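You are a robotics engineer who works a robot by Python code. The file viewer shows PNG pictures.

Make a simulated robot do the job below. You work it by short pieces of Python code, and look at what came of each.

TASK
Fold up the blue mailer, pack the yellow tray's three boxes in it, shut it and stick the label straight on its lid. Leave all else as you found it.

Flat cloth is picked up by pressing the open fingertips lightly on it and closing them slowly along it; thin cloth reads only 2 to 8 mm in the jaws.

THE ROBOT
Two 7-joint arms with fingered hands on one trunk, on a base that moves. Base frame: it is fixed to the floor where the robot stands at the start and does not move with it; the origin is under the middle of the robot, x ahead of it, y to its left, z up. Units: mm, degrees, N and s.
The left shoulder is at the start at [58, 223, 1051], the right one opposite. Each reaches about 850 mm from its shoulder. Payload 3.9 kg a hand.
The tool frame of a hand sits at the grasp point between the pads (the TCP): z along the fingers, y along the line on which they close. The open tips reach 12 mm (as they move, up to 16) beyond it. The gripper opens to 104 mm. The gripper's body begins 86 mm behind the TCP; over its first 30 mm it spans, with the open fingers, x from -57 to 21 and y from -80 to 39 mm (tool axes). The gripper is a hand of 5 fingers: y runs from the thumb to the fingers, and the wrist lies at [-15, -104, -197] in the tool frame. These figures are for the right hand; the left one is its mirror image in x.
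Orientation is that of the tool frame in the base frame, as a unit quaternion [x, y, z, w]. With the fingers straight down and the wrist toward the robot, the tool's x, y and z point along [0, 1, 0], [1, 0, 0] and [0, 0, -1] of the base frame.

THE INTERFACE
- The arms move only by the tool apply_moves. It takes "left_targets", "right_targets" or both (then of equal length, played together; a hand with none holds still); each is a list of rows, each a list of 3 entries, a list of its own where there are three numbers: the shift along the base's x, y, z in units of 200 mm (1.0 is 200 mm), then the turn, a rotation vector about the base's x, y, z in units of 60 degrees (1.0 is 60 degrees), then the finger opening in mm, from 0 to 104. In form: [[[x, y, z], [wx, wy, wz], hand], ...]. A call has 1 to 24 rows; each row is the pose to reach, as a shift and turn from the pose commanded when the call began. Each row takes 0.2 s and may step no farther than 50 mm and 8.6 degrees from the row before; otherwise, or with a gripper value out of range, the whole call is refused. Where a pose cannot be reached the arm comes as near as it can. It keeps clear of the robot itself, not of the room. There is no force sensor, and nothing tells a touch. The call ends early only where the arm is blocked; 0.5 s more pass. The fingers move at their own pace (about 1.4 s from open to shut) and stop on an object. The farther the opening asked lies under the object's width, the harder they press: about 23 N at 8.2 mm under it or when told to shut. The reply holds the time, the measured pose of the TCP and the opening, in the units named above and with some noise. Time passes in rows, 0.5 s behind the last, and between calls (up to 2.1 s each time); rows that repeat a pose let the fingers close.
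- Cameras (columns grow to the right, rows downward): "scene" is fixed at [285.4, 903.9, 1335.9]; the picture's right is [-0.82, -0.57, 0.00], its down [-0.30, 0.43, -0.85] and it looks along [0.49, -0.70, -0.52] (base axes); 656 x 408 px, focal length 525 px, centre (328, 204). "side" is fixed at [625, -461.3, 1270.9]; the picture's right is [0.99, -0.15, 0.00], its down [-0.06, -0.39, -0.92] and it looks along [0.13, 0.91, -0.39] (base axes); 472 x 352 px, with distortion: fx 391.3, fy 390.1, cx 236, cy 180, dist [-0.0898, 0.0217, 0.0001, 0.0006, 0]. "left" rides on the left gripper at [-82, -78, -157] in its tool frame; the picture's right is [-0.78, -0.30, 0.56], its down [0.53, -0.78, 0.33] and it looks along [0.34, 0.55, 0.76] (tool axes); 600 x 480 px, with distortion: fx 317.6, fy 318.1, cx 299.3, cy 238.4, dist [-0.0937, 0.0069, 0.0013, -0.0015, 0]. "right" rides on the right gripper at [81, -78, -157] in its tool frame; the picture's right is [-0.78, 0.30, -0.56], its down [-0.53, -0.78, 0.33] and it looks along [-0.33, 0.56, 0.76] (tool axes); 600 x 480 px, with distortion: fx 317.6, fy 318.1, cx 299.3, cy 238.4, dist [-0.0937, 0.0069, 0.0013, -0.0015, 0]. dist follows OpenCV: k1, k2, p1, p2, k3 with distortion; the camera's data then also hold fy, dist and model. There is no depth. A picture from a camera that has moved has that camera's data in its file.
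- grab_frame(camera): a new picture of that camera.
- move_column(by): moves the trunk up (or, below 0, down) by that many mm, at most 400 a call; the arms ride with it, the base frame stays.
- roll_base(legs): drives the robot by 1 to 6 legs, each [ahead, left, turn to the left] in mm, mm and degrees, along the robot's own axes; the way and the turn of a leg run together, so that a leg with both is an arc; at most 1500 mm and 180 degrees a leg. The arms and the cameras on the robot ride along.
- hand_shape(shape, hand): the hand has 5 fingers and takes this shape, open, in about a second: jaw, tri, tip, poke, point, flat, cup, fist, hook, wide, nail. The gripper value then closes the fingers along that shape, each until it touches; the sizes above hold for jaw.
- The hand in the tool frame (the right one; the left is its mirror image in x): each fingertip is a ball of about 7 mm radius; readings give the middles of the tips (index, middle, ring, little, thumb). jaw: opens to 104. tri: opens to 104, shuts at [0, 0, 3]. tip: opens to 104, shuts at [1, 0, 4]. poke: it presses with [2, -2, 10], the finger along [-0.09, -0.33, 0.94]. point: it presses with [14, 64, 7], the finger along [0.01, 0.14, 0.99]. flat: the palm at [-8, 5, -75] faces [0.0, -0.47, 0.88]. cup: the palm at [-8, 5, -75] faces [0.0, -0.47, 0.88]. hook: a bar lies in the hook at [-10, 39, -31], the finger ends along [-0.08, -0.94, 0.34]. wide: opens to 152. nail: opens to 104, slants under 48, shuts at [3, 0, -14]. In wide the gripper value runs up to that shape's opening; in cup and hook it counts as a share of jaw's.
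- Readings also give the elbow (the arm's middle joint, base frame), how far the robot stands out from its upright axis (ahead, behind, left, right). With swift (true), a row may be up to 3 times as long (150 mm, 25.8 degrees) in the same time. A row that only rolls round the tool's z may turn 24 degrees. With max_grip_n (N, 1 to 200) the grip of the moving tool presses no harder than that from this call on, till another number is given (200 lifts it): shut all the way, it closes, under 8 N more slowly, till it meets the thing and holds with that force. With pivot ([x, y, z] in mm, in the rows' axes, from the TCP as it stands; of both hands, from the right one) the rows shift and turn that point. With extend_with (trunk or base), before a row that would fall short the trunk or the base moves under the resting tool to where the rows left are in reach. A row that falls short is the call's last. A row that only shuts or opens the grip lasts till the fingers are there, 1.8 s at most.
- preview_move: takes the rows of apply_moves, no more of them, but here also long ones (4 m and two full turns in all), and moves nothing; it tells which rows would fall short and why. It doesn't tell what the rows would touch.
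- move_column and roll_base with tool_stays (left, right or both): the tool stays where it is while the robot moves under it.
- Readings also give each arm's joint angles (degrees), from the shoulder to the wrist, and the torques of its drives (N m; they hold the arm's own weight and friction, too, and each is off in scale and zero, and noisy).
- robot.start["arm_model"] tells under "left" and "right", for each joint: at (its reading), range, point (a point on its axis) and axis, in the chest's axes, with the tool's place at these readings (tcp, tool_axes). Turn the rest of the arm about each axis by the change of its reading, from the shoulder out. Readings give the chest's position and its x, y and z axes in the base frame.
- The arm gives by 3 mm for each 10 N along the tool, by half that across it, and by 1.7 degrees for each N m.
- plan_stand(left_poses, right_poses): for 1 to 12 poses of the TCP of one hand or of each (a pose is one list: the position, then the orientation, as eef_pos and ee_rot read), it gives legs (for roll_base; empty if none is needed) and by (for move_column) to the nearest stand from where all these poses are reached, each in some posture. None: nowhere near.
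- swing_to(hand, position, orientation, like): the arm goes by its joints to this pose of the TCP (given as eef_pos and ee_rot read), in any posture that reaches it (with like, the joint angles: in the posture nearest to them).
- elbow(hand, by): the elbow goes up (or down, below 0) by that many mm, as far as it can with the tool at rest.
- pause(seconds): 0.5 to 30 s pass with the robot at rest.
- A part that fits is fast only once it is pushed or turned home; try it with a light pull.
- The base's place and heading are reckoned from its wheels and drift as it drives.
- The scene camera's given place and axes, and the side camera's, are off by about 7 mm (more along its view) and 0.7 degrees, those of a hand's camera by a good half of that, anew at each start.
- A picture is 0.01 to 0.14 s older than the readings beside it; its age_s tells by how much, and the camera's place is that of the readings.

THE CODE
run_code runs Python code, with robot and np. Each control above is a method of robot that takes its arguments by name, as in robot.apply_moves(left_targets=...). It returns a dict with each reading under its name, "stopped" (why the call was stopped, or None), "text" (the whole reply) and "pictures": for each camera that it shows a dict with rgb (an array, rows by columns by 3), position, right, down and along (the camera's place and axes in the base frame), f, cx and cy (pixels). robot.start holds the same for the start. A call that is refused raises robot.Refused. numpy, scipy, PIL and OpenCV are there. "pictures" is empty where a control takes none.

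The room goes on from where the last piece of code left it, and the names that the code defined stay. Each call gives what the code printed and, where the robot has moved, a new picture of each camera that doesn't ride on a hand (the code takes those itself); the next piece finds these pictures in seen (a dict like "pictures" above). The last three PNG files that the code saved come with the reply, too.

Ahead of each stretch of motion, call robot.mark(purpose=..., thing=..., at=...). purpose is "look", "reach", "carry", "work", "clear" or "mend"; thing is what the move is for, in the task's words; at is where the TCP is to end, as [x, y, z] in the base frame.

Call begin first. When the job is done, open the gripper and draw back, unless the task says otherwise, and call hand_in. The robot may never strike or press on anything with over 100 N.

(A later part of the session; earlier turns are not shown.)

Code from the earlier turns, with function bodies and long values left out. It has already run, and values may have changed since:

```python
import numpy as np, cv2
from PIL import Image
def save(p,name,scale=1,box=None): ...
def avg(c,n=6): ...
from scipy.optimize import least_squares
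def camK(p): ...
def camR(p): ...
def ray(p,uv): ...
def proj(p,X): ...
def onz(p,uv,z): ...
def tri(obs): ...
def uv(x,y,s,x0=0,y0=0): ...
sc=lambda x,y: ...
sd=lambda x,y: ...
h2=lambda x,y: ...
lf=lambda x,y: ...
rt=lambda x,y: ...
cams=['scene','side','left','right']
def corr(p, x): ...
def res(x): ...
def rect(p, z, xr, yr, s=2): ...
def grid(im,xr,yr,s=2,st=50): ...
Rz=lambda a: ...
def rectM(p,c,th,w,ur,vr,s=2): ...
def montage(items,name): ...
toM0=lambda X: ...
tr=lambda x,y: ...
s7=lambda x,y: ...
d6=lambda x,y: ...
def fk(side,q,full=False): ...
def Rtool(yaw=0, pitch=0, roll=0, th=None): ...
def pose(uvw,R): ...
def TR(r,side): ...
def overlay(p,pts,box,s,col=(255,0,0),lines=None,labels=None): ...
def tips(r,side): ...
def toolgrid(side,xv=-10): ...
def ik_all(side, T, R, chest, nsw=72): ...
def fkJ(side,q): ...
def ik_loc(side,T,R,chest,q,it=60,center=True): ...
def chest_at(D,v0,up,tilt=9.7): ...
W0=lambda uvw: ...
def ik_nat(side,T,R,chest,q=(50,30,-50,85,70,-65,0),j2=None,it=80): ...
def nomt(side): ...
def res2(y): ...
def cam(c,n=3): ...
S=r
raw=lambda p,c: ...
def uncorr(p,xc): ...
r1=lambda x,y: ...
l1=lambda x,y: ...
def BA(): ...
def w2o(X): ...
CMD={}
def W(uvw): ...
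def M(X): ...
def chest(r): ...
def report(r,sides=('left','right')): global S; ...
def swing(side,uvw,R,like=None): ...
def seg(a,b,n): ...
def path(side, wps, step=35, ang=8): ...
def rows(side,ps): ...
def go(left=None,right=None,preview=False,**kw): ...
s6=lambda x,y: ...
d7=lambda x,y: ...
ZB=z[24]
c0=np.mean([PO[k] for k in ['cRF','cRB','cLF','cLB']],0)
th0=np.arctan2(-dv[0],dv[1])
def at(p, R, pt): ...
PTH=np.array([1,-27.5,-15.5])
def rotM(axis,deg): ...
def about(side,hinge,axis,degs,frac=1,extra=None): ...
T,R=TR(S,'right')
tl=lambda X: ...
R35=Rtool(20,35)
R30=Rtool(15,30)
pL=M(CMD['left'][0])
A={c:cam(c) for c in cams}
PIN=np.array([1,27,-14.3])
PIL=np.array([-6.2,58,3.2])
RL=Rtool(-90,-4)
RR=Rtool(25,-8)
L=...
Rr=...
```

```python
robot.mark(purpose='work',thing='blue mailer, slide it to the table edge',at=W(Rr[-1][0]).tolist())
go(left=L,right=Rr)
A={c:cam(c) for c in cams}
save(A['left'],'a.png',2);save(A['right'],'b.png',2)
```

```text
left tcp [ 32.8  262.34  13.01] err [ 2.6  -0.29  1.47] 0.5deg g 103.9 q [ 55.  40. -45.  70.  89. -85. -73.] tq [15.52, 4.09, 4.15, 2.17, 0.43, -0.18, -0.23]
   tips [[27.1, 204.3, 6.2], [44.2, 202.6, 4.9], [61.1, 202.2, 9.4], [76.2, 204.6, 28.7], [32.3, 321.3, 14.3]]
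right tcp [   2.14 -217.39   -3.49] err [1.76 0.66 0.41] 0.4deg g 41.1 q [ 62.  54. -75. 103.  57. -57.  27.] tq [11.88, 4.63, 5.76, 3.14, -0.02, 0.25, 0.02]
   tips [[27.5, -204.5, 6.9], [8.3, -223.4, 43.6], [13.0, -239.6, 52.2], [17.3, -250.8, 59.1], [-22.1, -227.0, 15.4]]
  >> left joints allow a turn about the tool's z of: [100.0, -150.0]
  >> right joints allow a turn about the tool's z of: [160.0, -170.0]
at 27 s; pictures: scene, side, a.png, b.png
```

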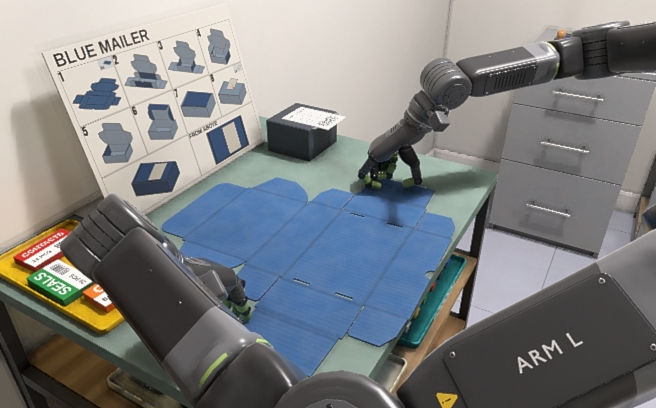

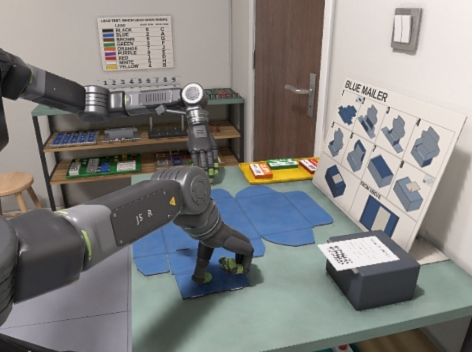

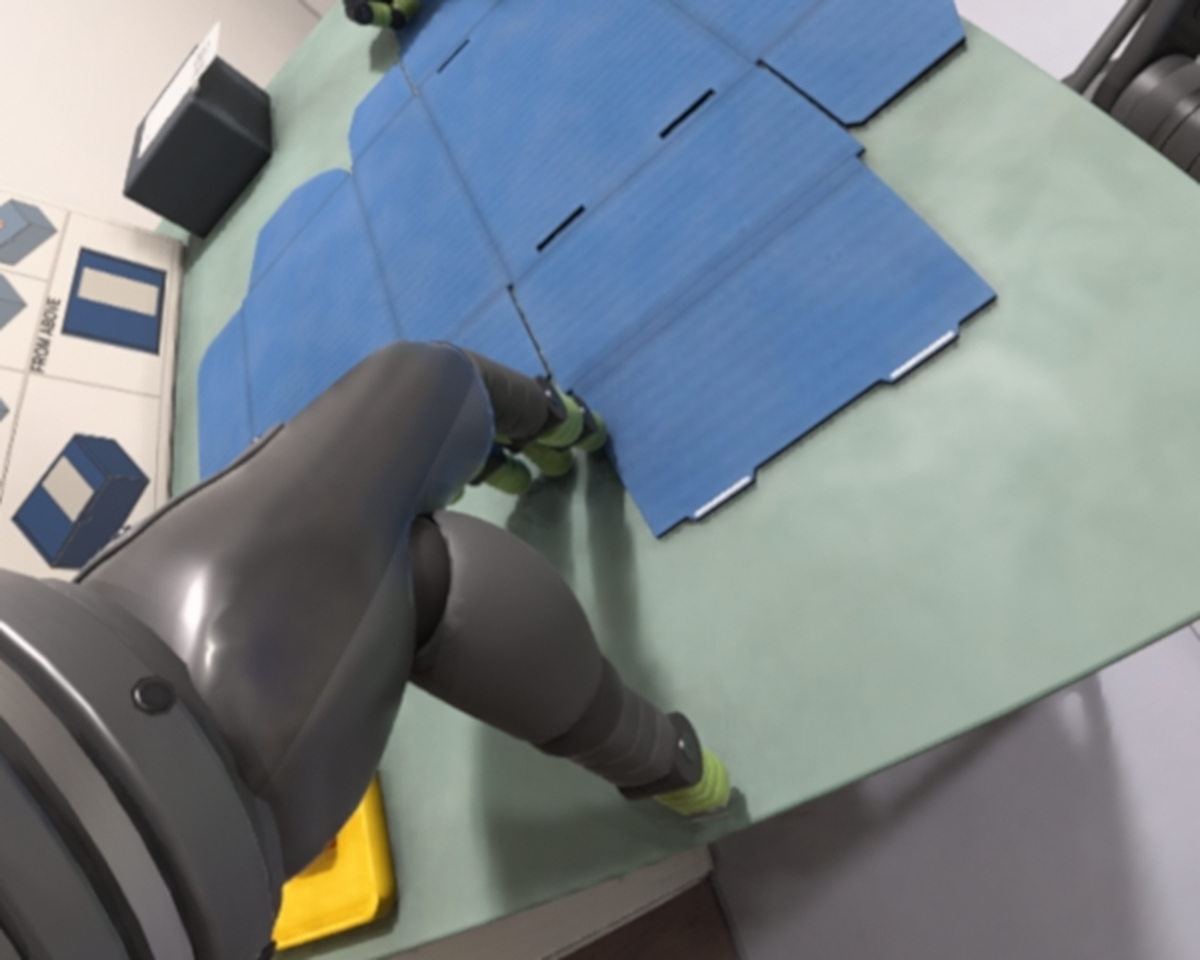

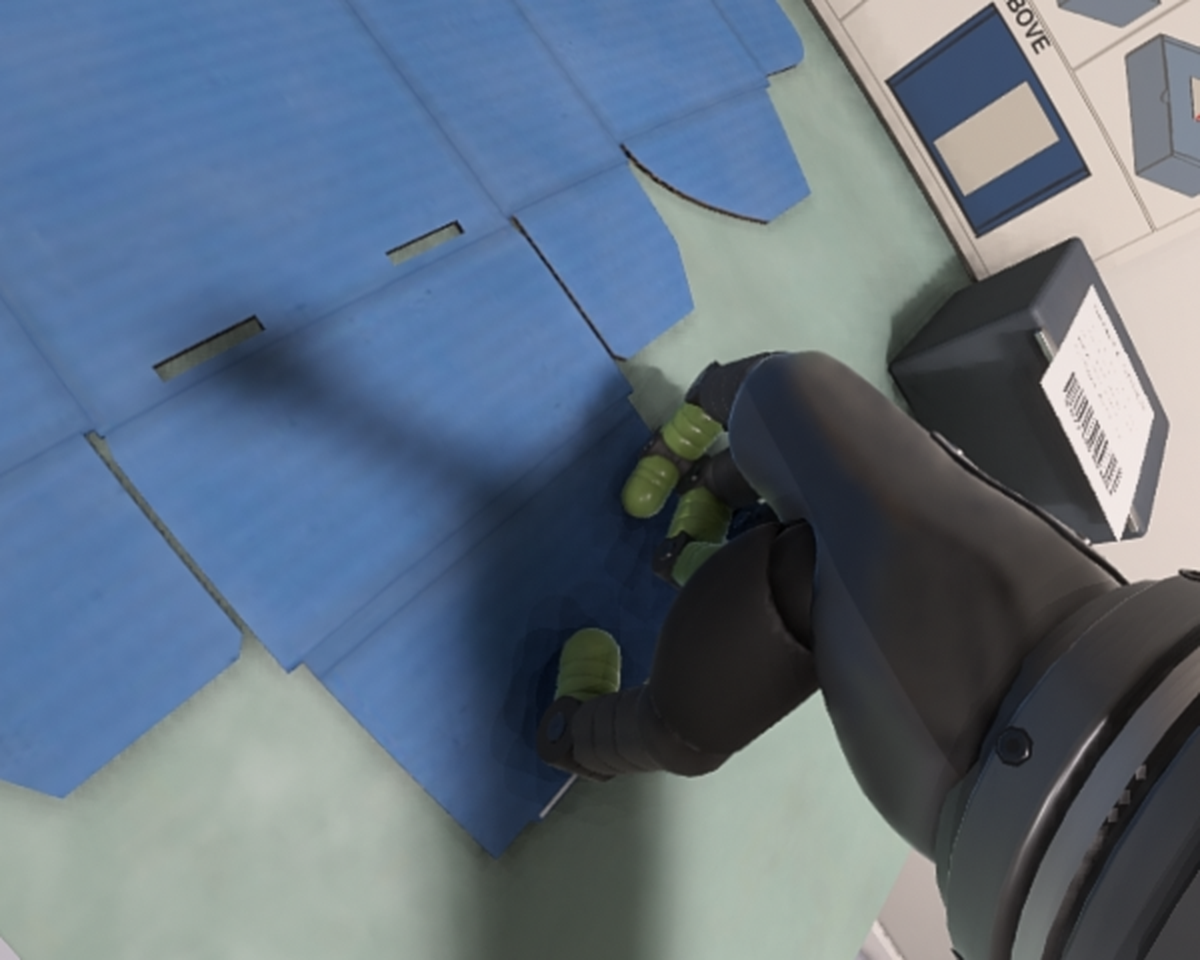

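```python
def H(R=np.eye(3),t=(0,0,0)):
    h=np.eye(4);h[:3,:3]=R;h[:3,3]=t;return h
def hinge(p,ax,deg):
    R=rotM(ax,deg);p=np.array(p,float);return H(R,p-R@p)
POLY={'base':[(-68,-107),(68,-107),(68,107),(-68,107)],'front':[(-68,-104.5),(-134,-104.5),(-134,-11),(-124,0),(-134,11),(-134,104.5),(-68,104.5)],
'back':[(68,-104.5),(135.5,-104.5),(135.5,104.5),(68,104.5)],'lid':[(135.5,-97),(264,-97),(264,97),(135.5,97)],
'tuck':[(264,-93),(308,-91),(320,-85),(326,-73),(326,73),(320,85),(308,91),(264,93)]}
for sn,sg in(('L',1),('R',-1)):
    for fn,fg in(('F',-1),('B',1)):
        POLY['ear'+sn+fn]=[(fg*a,sg*b) for a,b in[(70.5,104.5),(70.5,164),(73,166.7),(116.5,166.7),(129.5,142.5),(131.5,104.5)]]
        POLY['slot'+sn+fn]=[(fg*a,sg*b) for a,b in[(21,99),(49,99),(49,104.5),(21,104.5)]]
    POLY['out'+sn]=[(-68,sg*107),(-68,sg*176),(68,sg*176),(68,sg*107)]
    POLY['sp'+sn]=[(-64,sg*176),(-64,sg*183),(64,sg*183),(64,sg*176)]
    POLY['in'+sn]=[(a,sg*b) for a,b in[(-64,183),(-60,248),(-47,248),(-46,251),(-24,251),(-23,248),(23,248),(24,251),(46,251),(47,248),(60,248),(64,183)]]
    POLY['dust'+sn]=[(a,sg*b) for a,b in[(135.5,97),(136,99),(140,110),(150,125),(169,142),(192.7,155.3),(236,155.3),(258.5,97)]]
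ST=dict(u=1.3,v=0,w=0,yaw=0,tilt=0,roll=0,front=0,back=0,lid=0,tuck=0,earLF=0,earRF=0,earLB=0,earRB=0,outL=0,outR=0,spL=0,spR=0,inL=0,inR=0,dustL=0,dustR=0)
def frames(s):
    F={}; B=H(rotM([0,0,1],s['yaw'])@rotM([0,1,0],-s['tilt'])@rotM([1,0,0],s['roll']),(s['u'],s['v'],s['w'])); F['base']=B
    F['front']=B@hinge((-68,0,0),(0,1,0),s['front']); F['back']=B@hinge((68,0,0),(0,-1,0),s['back'])
    F['lid']=F['back']@hinge((135.5,0,0),(0,-1,0),s['lid']); F['tuck']=F['lid']@hinge((264,0,0),(0,-1,0),s['tuck'])
    for sn,sg in(('L',1),('R',-1)):
        ax=(sg,0,0)
        F['ear'+sn+'F']=F['front']@hinge((0,sg*104.5,0),ax,s['ear'+sn+'F']); F['ear'+sn+'B']=F['back']@hinge((0,sg*104.5,0),ax,s['ear'+sn+'B'])
        F['slot'+sn+'F']=F['slot'+sn+'B']=B
        F['out'+sn]=B@hinge((0,sg*107,0),ax,s['out'+sn]); F['sp'+sn]=F['out'+sn]@hinge((0,sg*176,0),ax,s['sp'+sn]); F['in'+sn]=F['sp'+sn]@hinge((0,sg*183,0),ax,s['in'+sn])
        F['dust'+sn]=F['lid']@hinge((0,sg*97,0),ax,s['dust'+sn])
    return F
def mp(panel,p,s=None):
    p=list(p)+[0]*(3-len(p)); return (frames(s or ST)[panel]@np.r_[p,1])[:3]
def Wn(X): return np.array(X)@Rz(th0).T+c0
def lines(s=None):
    F=frames(s or ST); return [Wn(np.array([(F[k]@[a,b,0,1])[:3] for a,b in P_+[P_[0]]])) for k,P_ in POLY.items()]
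def fit(obs,free,prior=None):
    # obs: (camera, pixel, panel, blank point)
    def f(y):
        s=dict(ST,**dict(zip(free,y))); F=frames(s)
        r=[proj(p,W((F[pn]@np.r_[list(bp)+[0]*(3-len(bp)),1])[:3]))[0]-u for p,u,pn,bp in obs]
        return np.r_[np.ravel(r),(y-y0_)*.002]
    y0_=np.array([ST[k] for k in free],float)
    s=least_squares(f,y0_,loss='soft_l1',f_scale=2); ST.update(zip(free,map(float,s.x)))
    print({k:round(ST[k],1) for k in free},'res',np.round(s.fun[:2*len(obs)].reshape(-1,2),1).tolist())
def ov(p,box=None,s=2,pts=None):
    h,w_=p['rgb'].shape[:2]; box=box or (0,0,w_,h); Ls=[]
    for L_ in lines():
        L_=np.concatenate([np.linspace(a,b,4) for a,b in zip(L_[:-1],L_[1:])]); Y=(L_-p['position'])@camR(p).T
        ok=(Y[:,2]>20)&(np.hypot(Y[:,0],Y[:,1])<1.6*Y[:,2])
        for a,b,o1,o2 in zip(L_[:-1],L_[1:],ok[:-1],ok[1:]):
            if o1 and o2: Ls.append([a,b])
    return overlay(p,pts,box,s,lines=Ls)
def show(name,*ims):
    Hh=max(i.shape[0] for i in ims); Image.fromarray(np.hstack([np.pad(i,((0,Hh-i.shape[0]),(0,0),(0,0))) for i in ims])).save(name)
fit([(A['right'],h2(209,349),'base',(-35,-101.7)),(A['right'],h2(426,244),'base',(35,-101.7)),(A['right'],h2(494,856),'inR',(-60,-248)),(A['right'],h2(64,797),'earRF',(-116.5,-166.7)),
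(A['left'],h2(997,297),'inL',(-60,248)),(A['left'],h2(658,537),'inL',(60,248)),(A['left'],h2(687,114),'base',(-35,101.7)),(A['left'],h2(561,229),'base',(35,101.7))],['u','v','yaw'])
show('a.png',ov(A['right'],s=1.5),ov(A['left'],s=1.5)); show('b.png',ov(A['scene'],(140,160,480,390),4))
print(mp('front',(-134,-100)),mp('front',(-134,0)),mp('front',(-134,100)))
```

```text
{'u': -23.6, 'v': -1.4, 'yaw': 2.9} res [[1.0, -0.9], [0.7, -1.0], [1.3, 0.6], [-1.7, 0.3], [-0.5, -0.4], [-0.0, -0.5], [1.0, 0.5], [0.7, 0.2]]
[-152.25 -108.16    0.  ] [-157.4    -8.29    0.  ] [-162.54   91.57    0.  ]
at 27 s; pictures: a.png, b.png
```

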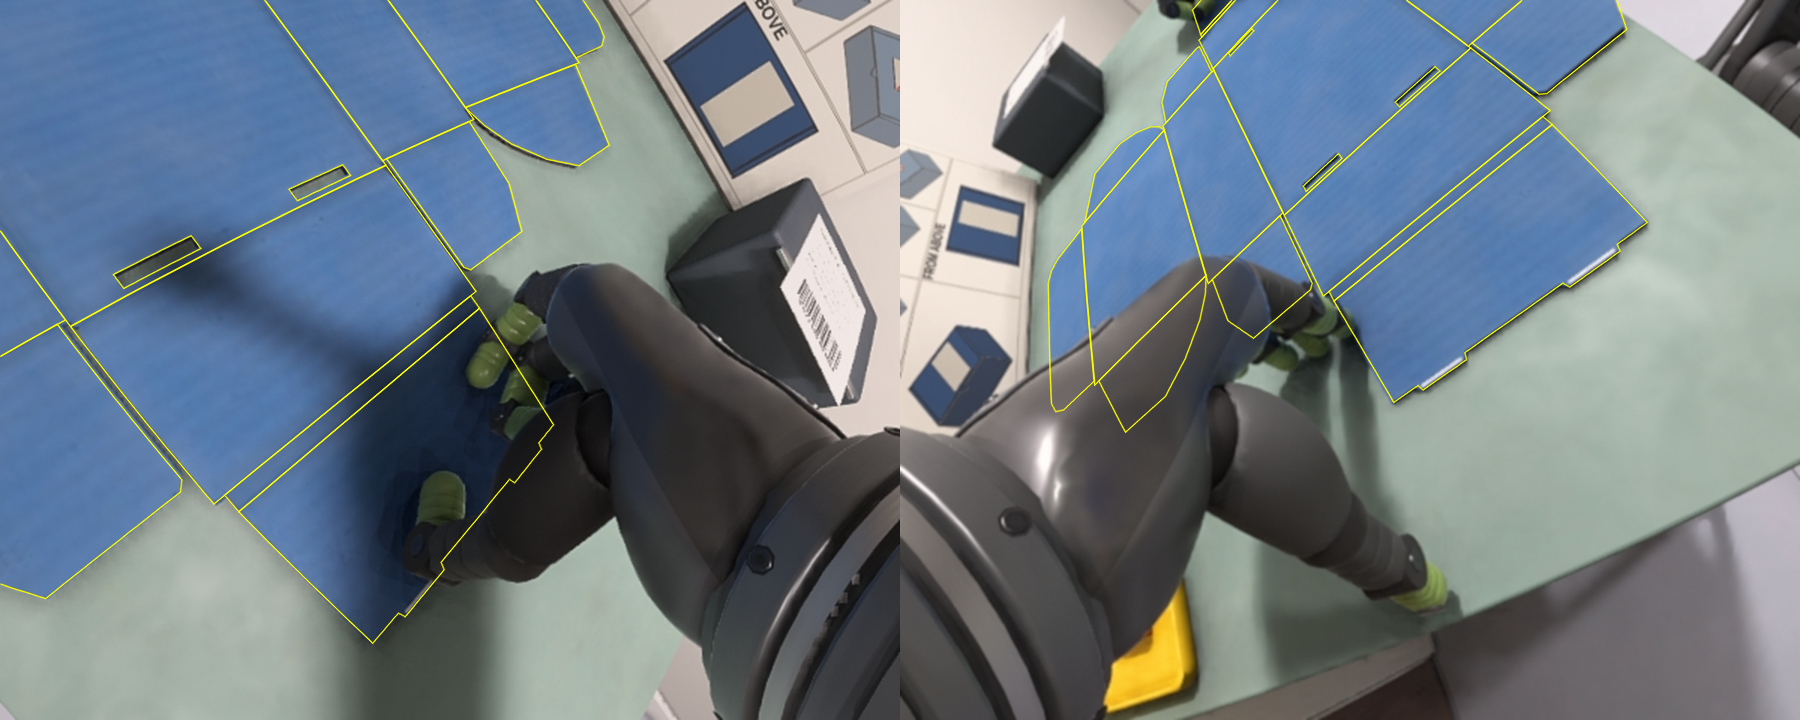

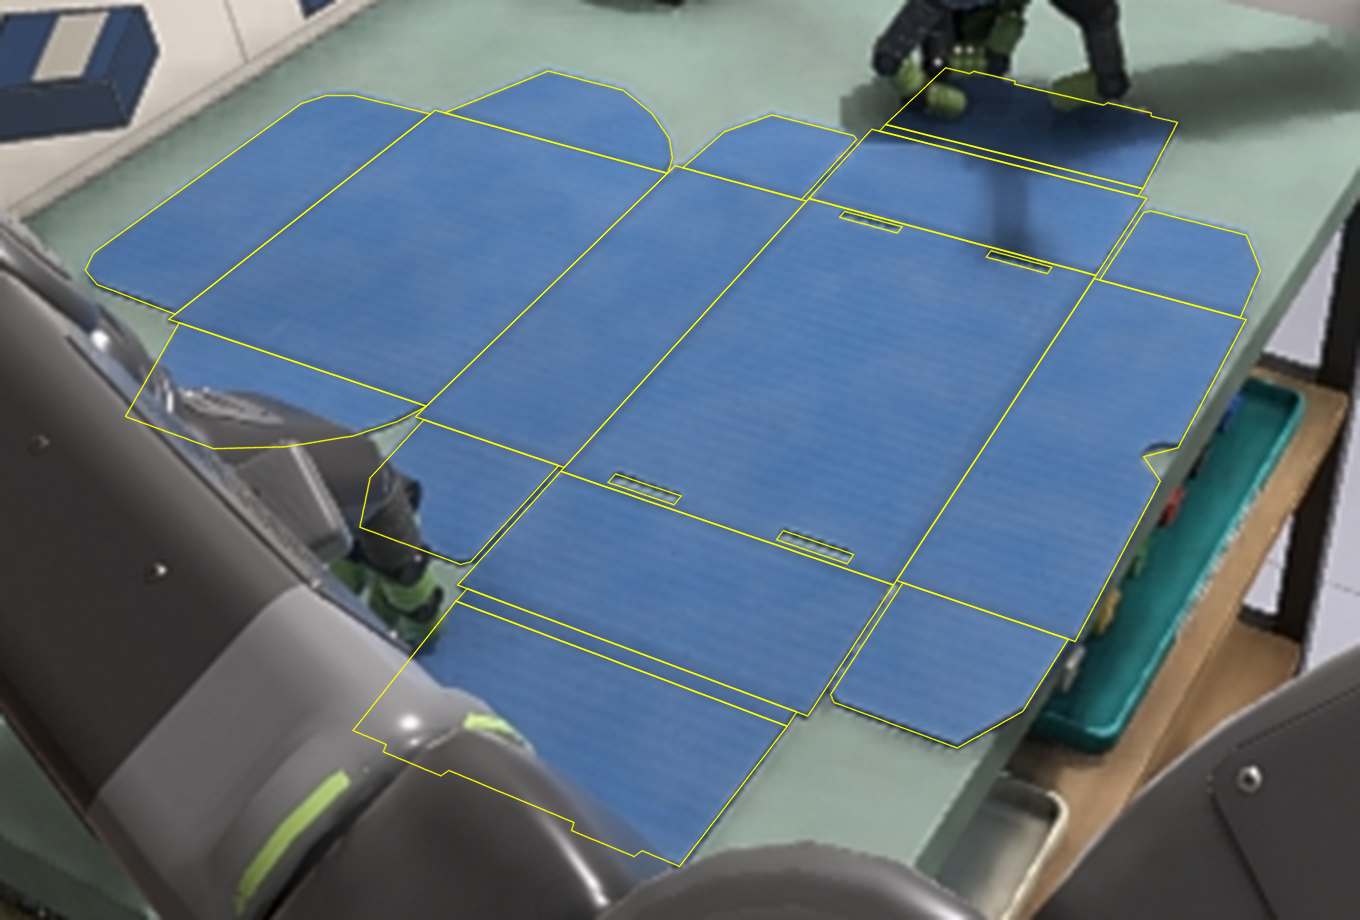

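```python
L=[(at([33,205,8],RL,PIL),RL,None,2),(at([39,205,6],RL,PIL),RL,None,1),(at([39,205,4],RL,PIL),RL,None,2),(at([35,205,4],RL,PIL),RL,None,2),(at([20,205,4],RL,PIL),RL,None,4)]
Rr=[(at([42,-205,14],RR,PIN),RR,None,1),(at([64,-205,13],RR,PIN),RR,None,2),(at([64,-205,3.3],RR,PIN),RR,None,2),(at([50,-205,3.3],RR,PIN),RR,None,2),(at([21,-205,3.3],RR,PIN),RR,None,4)]
robot.mark(purpose='mend',thing='blue mailer, slide it to the table edge',at=W(Rr[-1][0]).tolist())
go(left=L,right=Rr)
A={c:cam(c) for c in cams}
save(A['left'],'a.png',2);save(A['right'],'b.png',2)
```

```text
left tcp [ 27.46 260.89  13.11] err [ 1.26 -1.74  1.87] 0.4deg g 103.9 q [ 54.  40. -45.  71.  89. -85. -72.] tq [14.71, 3.76, 4.42, 2.11, 0.3, -0.1, -0.28]
   tips [[21.7, 202.9, 6.3], [37.5, 201.3, 5.4], [55.7, 200.8, 9.4], [70.9, 203.1, 28.7], [27.0, 319.8, 14.4]]
right tcp [  -4.04 -218.06   -5.89] err [ 0.58 -0.02  1.21] 0.4deg g 41.5 q [ 62.  54. -76. 104.  57. -57.  28.] tq [11.25, 4.17, 5.13, 3.03, 0.1, 0.18, 0.07]
   tips [[22.4, -204.7, 4.5], [2.2, -224.1, 41.2], [6.8, -240.3, 49.8], [11.2, -251.5, 56.7], [-28.2, -227.7, 13.0]]
  >> left joints allow a turn about the tool's z of: [110.0, -150.0]
  >> right joints allow a turn about the tool's z of: [150.0, -170.0]
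at 30 s; pictures: scene, side, a.png, b.png
```

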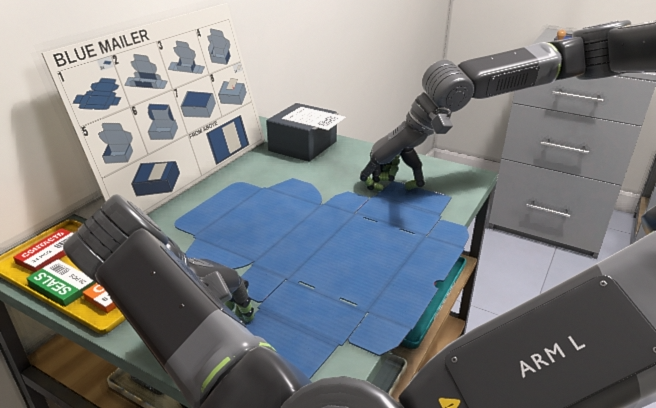

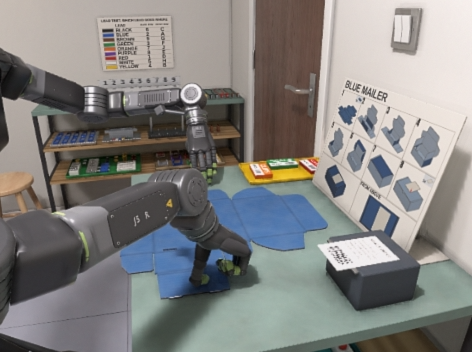

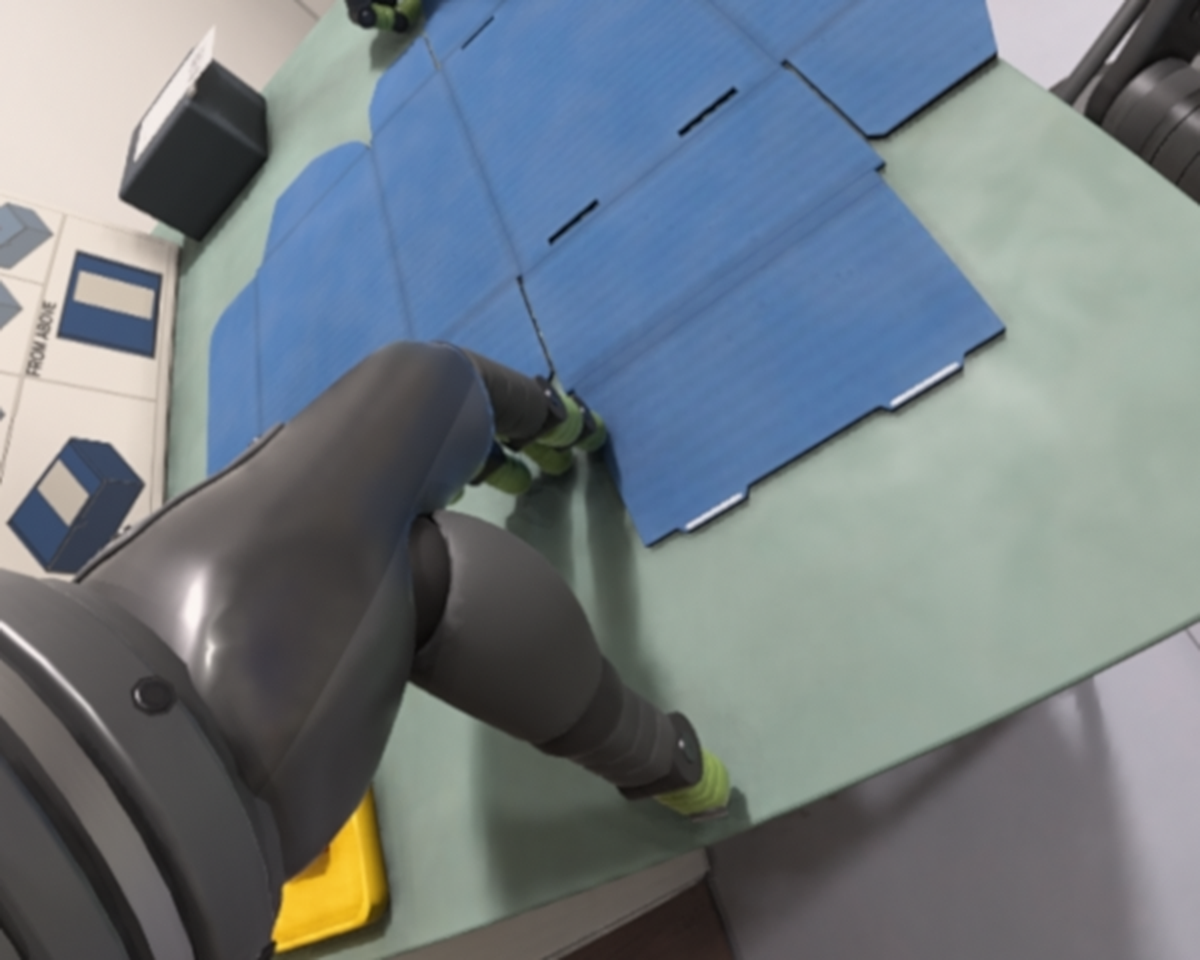

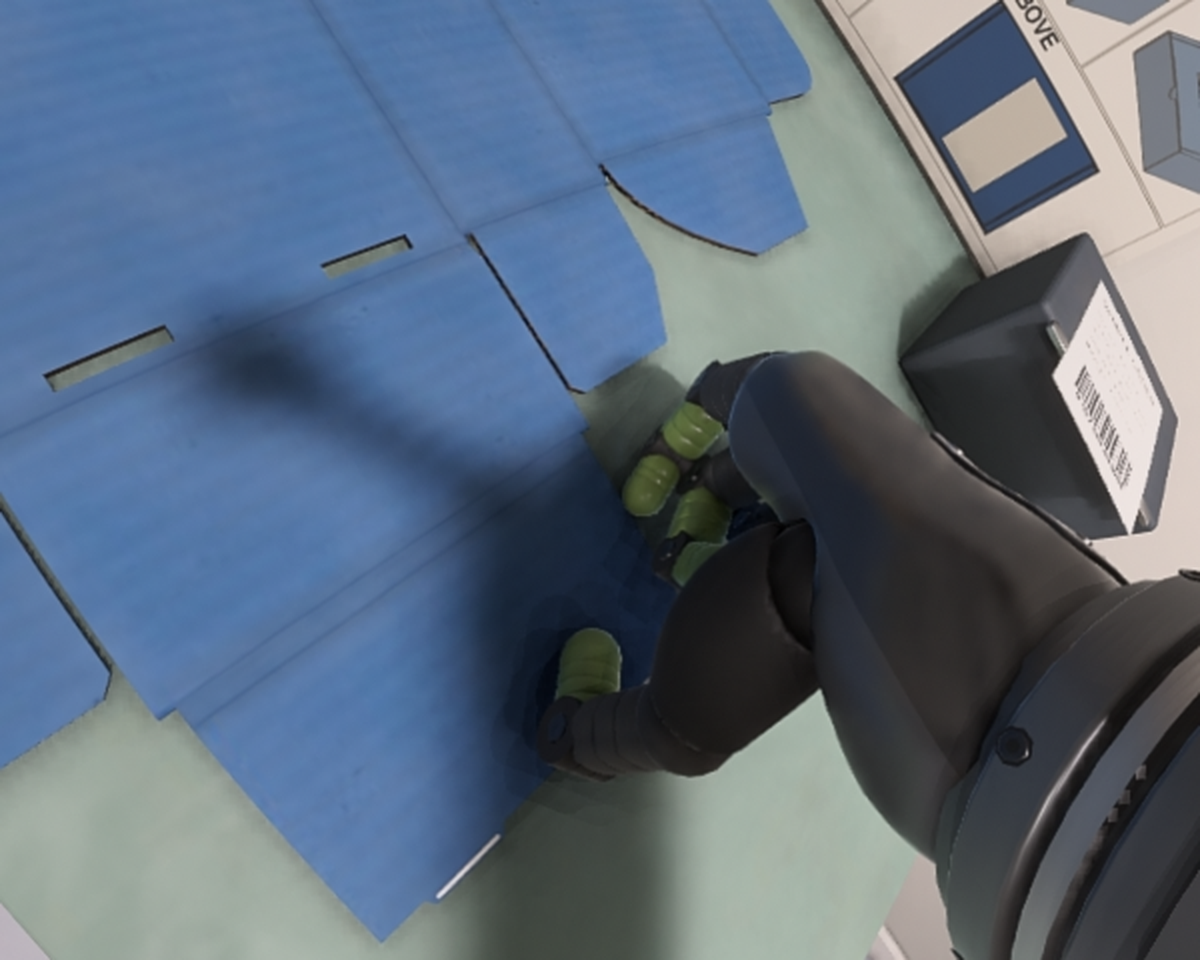

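```python
fit([(A['right'],h2(109,358),'base',(-35,-101.7)),(A['right'],h2(367,258),'base',(35,-101.7)),(A['right'],h2(382,942),'inR',(-60,-248)),
(A['left'],h2(1005,330),'inL',(-60,248)),(A['left'],h2(648,546),'inL',(60,248)),(A['left'],h2(708,112),'base',(-35,101.7)),(A['left'],h2(574,222),'base',(35,101.7))],['u','v','yaw'])
print(mp('front',(-134,-100)),mp('front',(-134,0)),mp('front',(-134,100)))
show('b.png',ov(A['scene'],(140,160,490,390),3))
```

```text
{'u': -42.4, 'v': 3.4, 'yaw': -1.5} res [[0.3, -1.4], [0.9, -1.3], [-2.3, -0.8], [-0.5, -1.7], [-1.5, -1.6], [0.7, -1.2], [-0.1, -1.2]]
[-178.91  -93.17    0.  ] [-176.37    6.8     0.  ] [-173.83  106.77    0.  ]
at 30 s; pictures: b.png
```

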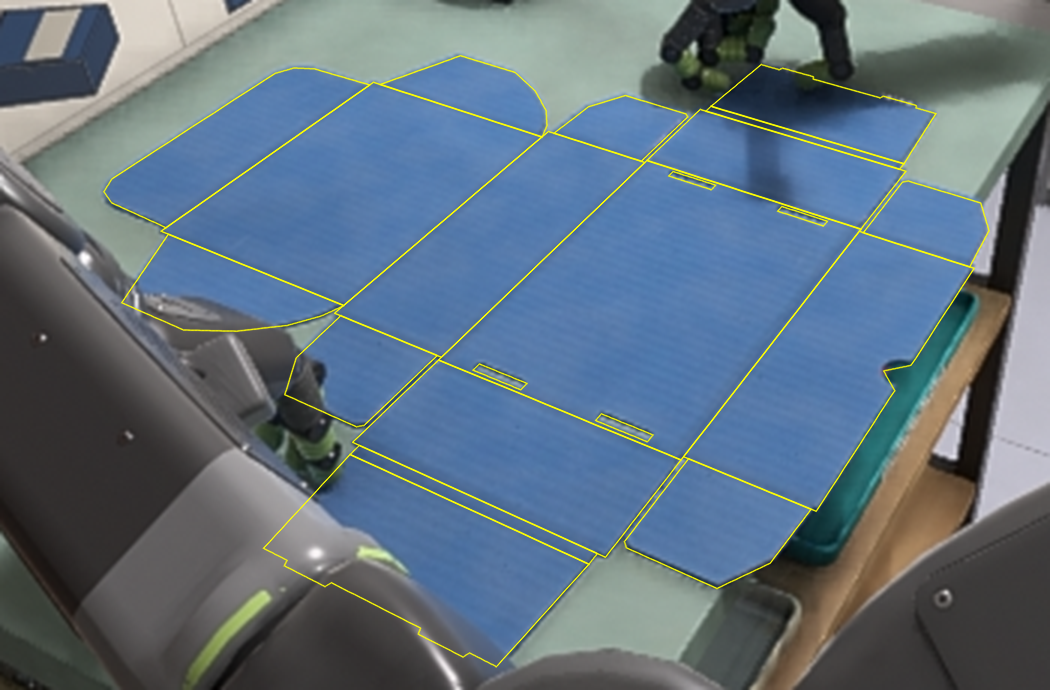

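```python
def wallpt(panel,deg,p,key=None):
    return mp(panel,p,dict(ST,**{key or panel:deg}))
R30=Rtool(15,30); RH=Rtool(-91.5,0)
hp=mp('base',(0,30))
L=[(at([26,200,30],RL,PIL),RL,None,2),(hp+[5,12,34],RH,None,5),(hp+[0,0,18],RH,None,2),(hp+[0,0,8],RH,None,3)]
Rr=[(at([24,-200,32],RR,PIN),RR,None,2),(at([-170,-95,42],Rtool(17,22),PTH),Rtool(17,22),None,6),(at([-200,-73,12],R30,PTH),R30,None,2),(at([-198,-70,-13],R30,PTH),R30,None,2),(at([-172,-70,-13],R30,PTH),R30,None,2)]
robot.mark(purpose='reach',thing='blue mailer, front wall',at=W(Rr[-1][0]).tolist())
go(left=L,right=Rr)
Rr=[(at(wallpt('front',d,(-68-56,-72,-9.5)),R30,PTH),R30,None,1) for d in (3,12,24,38,52,66,80,93,104,112)]
if not S['stopped']:
    robot.mark(purpose='work',thing='blue mailer, front wall',at=W(Rr[-1][0]).tolist())
    go(right=Rr)
A={c:cam(c) for c in cams}
ST['front']=112
show('a.png',ov(A['left']));show('b.png',ov(A['right']))
```

```text
left tcp [-41.29  31.92  10.01] err [ 0.36 -1.47  2.01] 0.8deg g 101.2 q [ 50.  26. -53.  92.  77. -75. -43.] tq [13.42, 1.2, 3.86, 2.47, 0.04, 0.31, -0.25]
   tips [[-49.8, -26.8, 8.1], [-31.7, -26.9, 6.1], [-14.8, -29.1, 11.1], [0.3, -25.8, 30.1], [-40.0, 90.8, 6.8]]
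right tcp [-141.94  -63.06  -12.69] err [-0.69 -0.26 -0.02] 0.4deg g 40.8 q [ 29.  43. -85. 132. -36. -73.  81.] tq [5.95, 4.14, 3.14, 7.85, -1.07, 0.07, 0.17]
   tips [[-124.9, -57.0, 12.5], [-165.1, -77.9, 26.5], [-167.6, -95.9, 31.7], [-169.2, -108.8, 36.7], [-173.3, -70.2, -13.5]]
  >> left joints allow a turn about the tool's z of: [140.0, -120.0]
  >> right joints allow a turn about the tool's z of: [100.0, -110.0]
left tcp [-38.54  32.28  11.91] err [ 3.1  -1.1   3.91] 0.9deg g 101.7 q [ 50.  26. -53.  91.  77. -75. -43.] tq [13.77, 1.26, 3.53, 2.38, 0.25, -0.38, -0.2]
   tips [[-46.8, -26.5, 10.1], [-29.1, -29.5, 9.8], [-11.9, -28.6, 13.0], [3.4, -25.2, 32.0], [-37.7, 92.4, 9.2]]
right tcp [-70.42 -61.14  56.71] err [-1.11 -1.18  0.9 ] 0.4deg g 41.0 q [ 42.  42. -77. 133. -16. -73.  74.] tq [11.46, 3.14, 5.43, 4.7, -1.75, 0.5, 0.19]
   tips [[-53.4, -55.0, 81.9], [-93.5, -76.0, 95.9], [-96.1, -94.0, 101.1], [-97.6, -106.9, 106.1], [-101.1, -66.2, 58.1]]
  >> right joints allow a turn about the tool's z of: [80.0, -90.0]
at 36 s; pictures: scene, side, a.png, b.png
```

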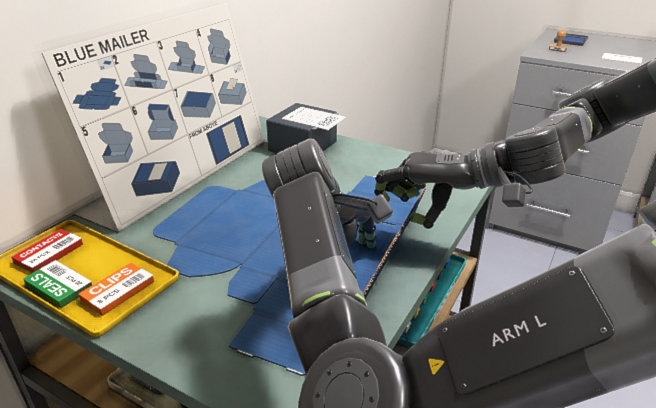

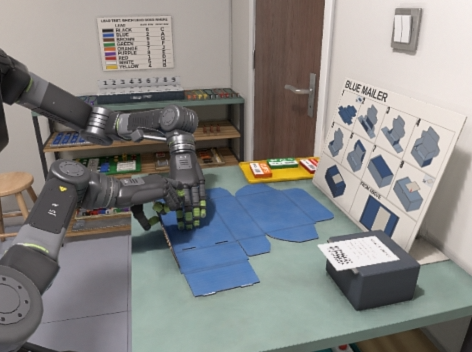

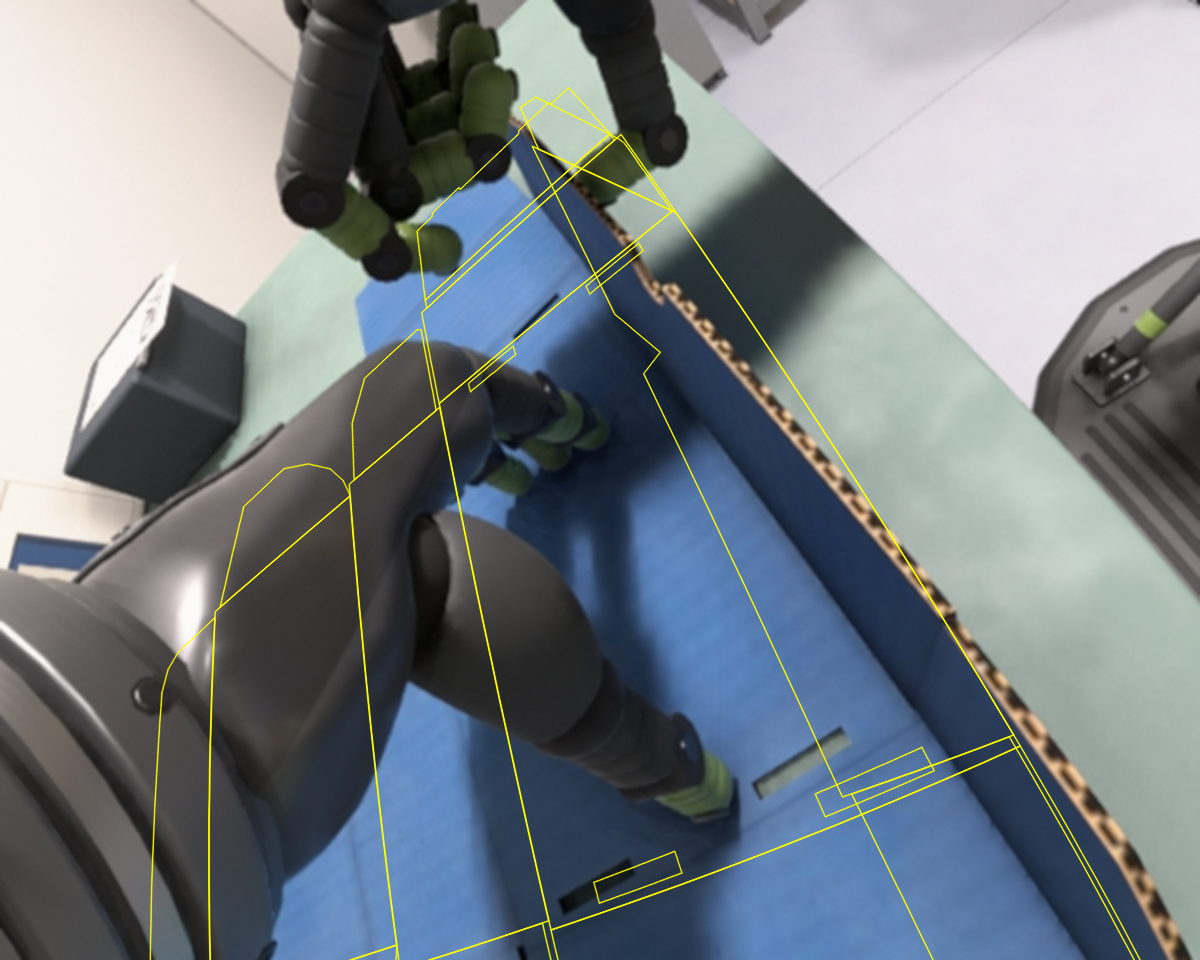

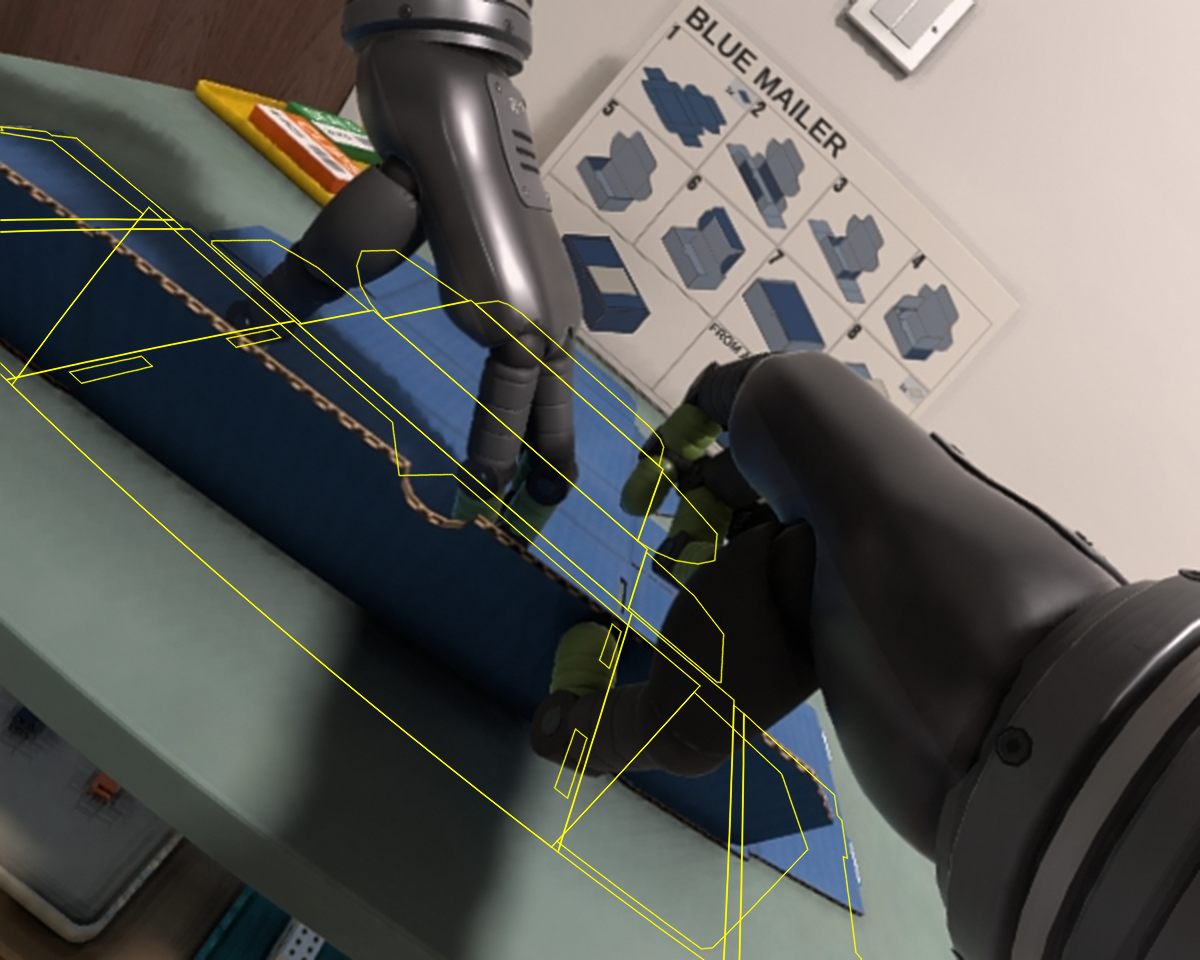

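```python
sc1=lambda x,y:(x,y)
fit([(A['left'],h2(801,763),'base',(-35,101.7)),(A['left'],h2(597,886),'base',(35,101.7)),(A['left'],h2(536,316),'base',(-35,-101.7)),(A['left'],h2(356,300),'inR',(60,-248)),
(A['right'],h2(864,912),'inR',(-60,-248)),(A['right'],h2(623,594),'base',(35,-101.7)),(A['right'],h2(408,463),'front',(-134,11,-.8)),(A['right'],h2(478,520),'front',(-134,-11,-.8)),(A['left'],h2(668,290),'front',(-134,11,-.8)),(A['left'],h2(952,615),'front',(-134,104.5,-.8)),(A['right'],h2(88,228),'front',(-134,104.5,-.8))],['u','v','yaw','front'])
show('a.png',ov(A['left']));show('b.png',ov(A['right'])); show('c.png',ov(A['scene'],(140,160,490,390),3),ov(A['side'],(130,160,350,310),3))
print(S['right_fingertips'],S['left_fingertips'])
def Jw(side,r):
    cp,cR=chest(r); T,Rt,J,ps=fkJ(side,r[side+'_joint angles']); return (Rz(th0).T@cR@J[:3])/1000
print(Jw('left',S).T,Jw('right',S).T)
```

```text
{'u': -15.7, 'v': -1.0, 'yaw': 6.0, 'front': 75.9} res [[1.3, 2.2], [0.4, 2.6], [0.2, 0.7], [-0.7, -0.8], [-0.3, 0.5], [-0.0, 1.2], [1.4, 2.7], [1.1, 0.1], [0.5, -1.7], [0.8, 1.5], [8.2, 3.3]]
[[1.5, 28.2, -12.9], [-8.1, -3.2, -47.1], [-24.8, -6.9, -55.2], [-36.8, -8.6, -62.0], [3.2, -26.1, -16.6]] [[-6.9, 58.9, 2.6], [10.9, 61.5, 3.0], [28.1, 60.3, -0.1], [43.3, 56.8, -19.1], [-0.6, -60.2, 1.9]]
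[[ 0.33 -0.    0.42]
 [ 0.14  0.54 -0.13]
 [ 0.26  0.03  0.31]
 [-0.17 -0.2   0.21]
 [-0.17 -0.12  0.08]
 [ 0.15 -0.15  0.07]
 [-0.04 -0.01  0.01]] [[ 0.29 -0.    0.39]
 [ 0.1  -0.47 -0.13]
 [ 0.28 -0.09  0.34]
 [-0.25  0.23  0.28]
 [-0.13  0.04 -0.17]
 [-0.04  0.21  0.06]
 [-0.    0.04  0.01]]
at 36 s; pictures: a.png, b.png, c.png
```

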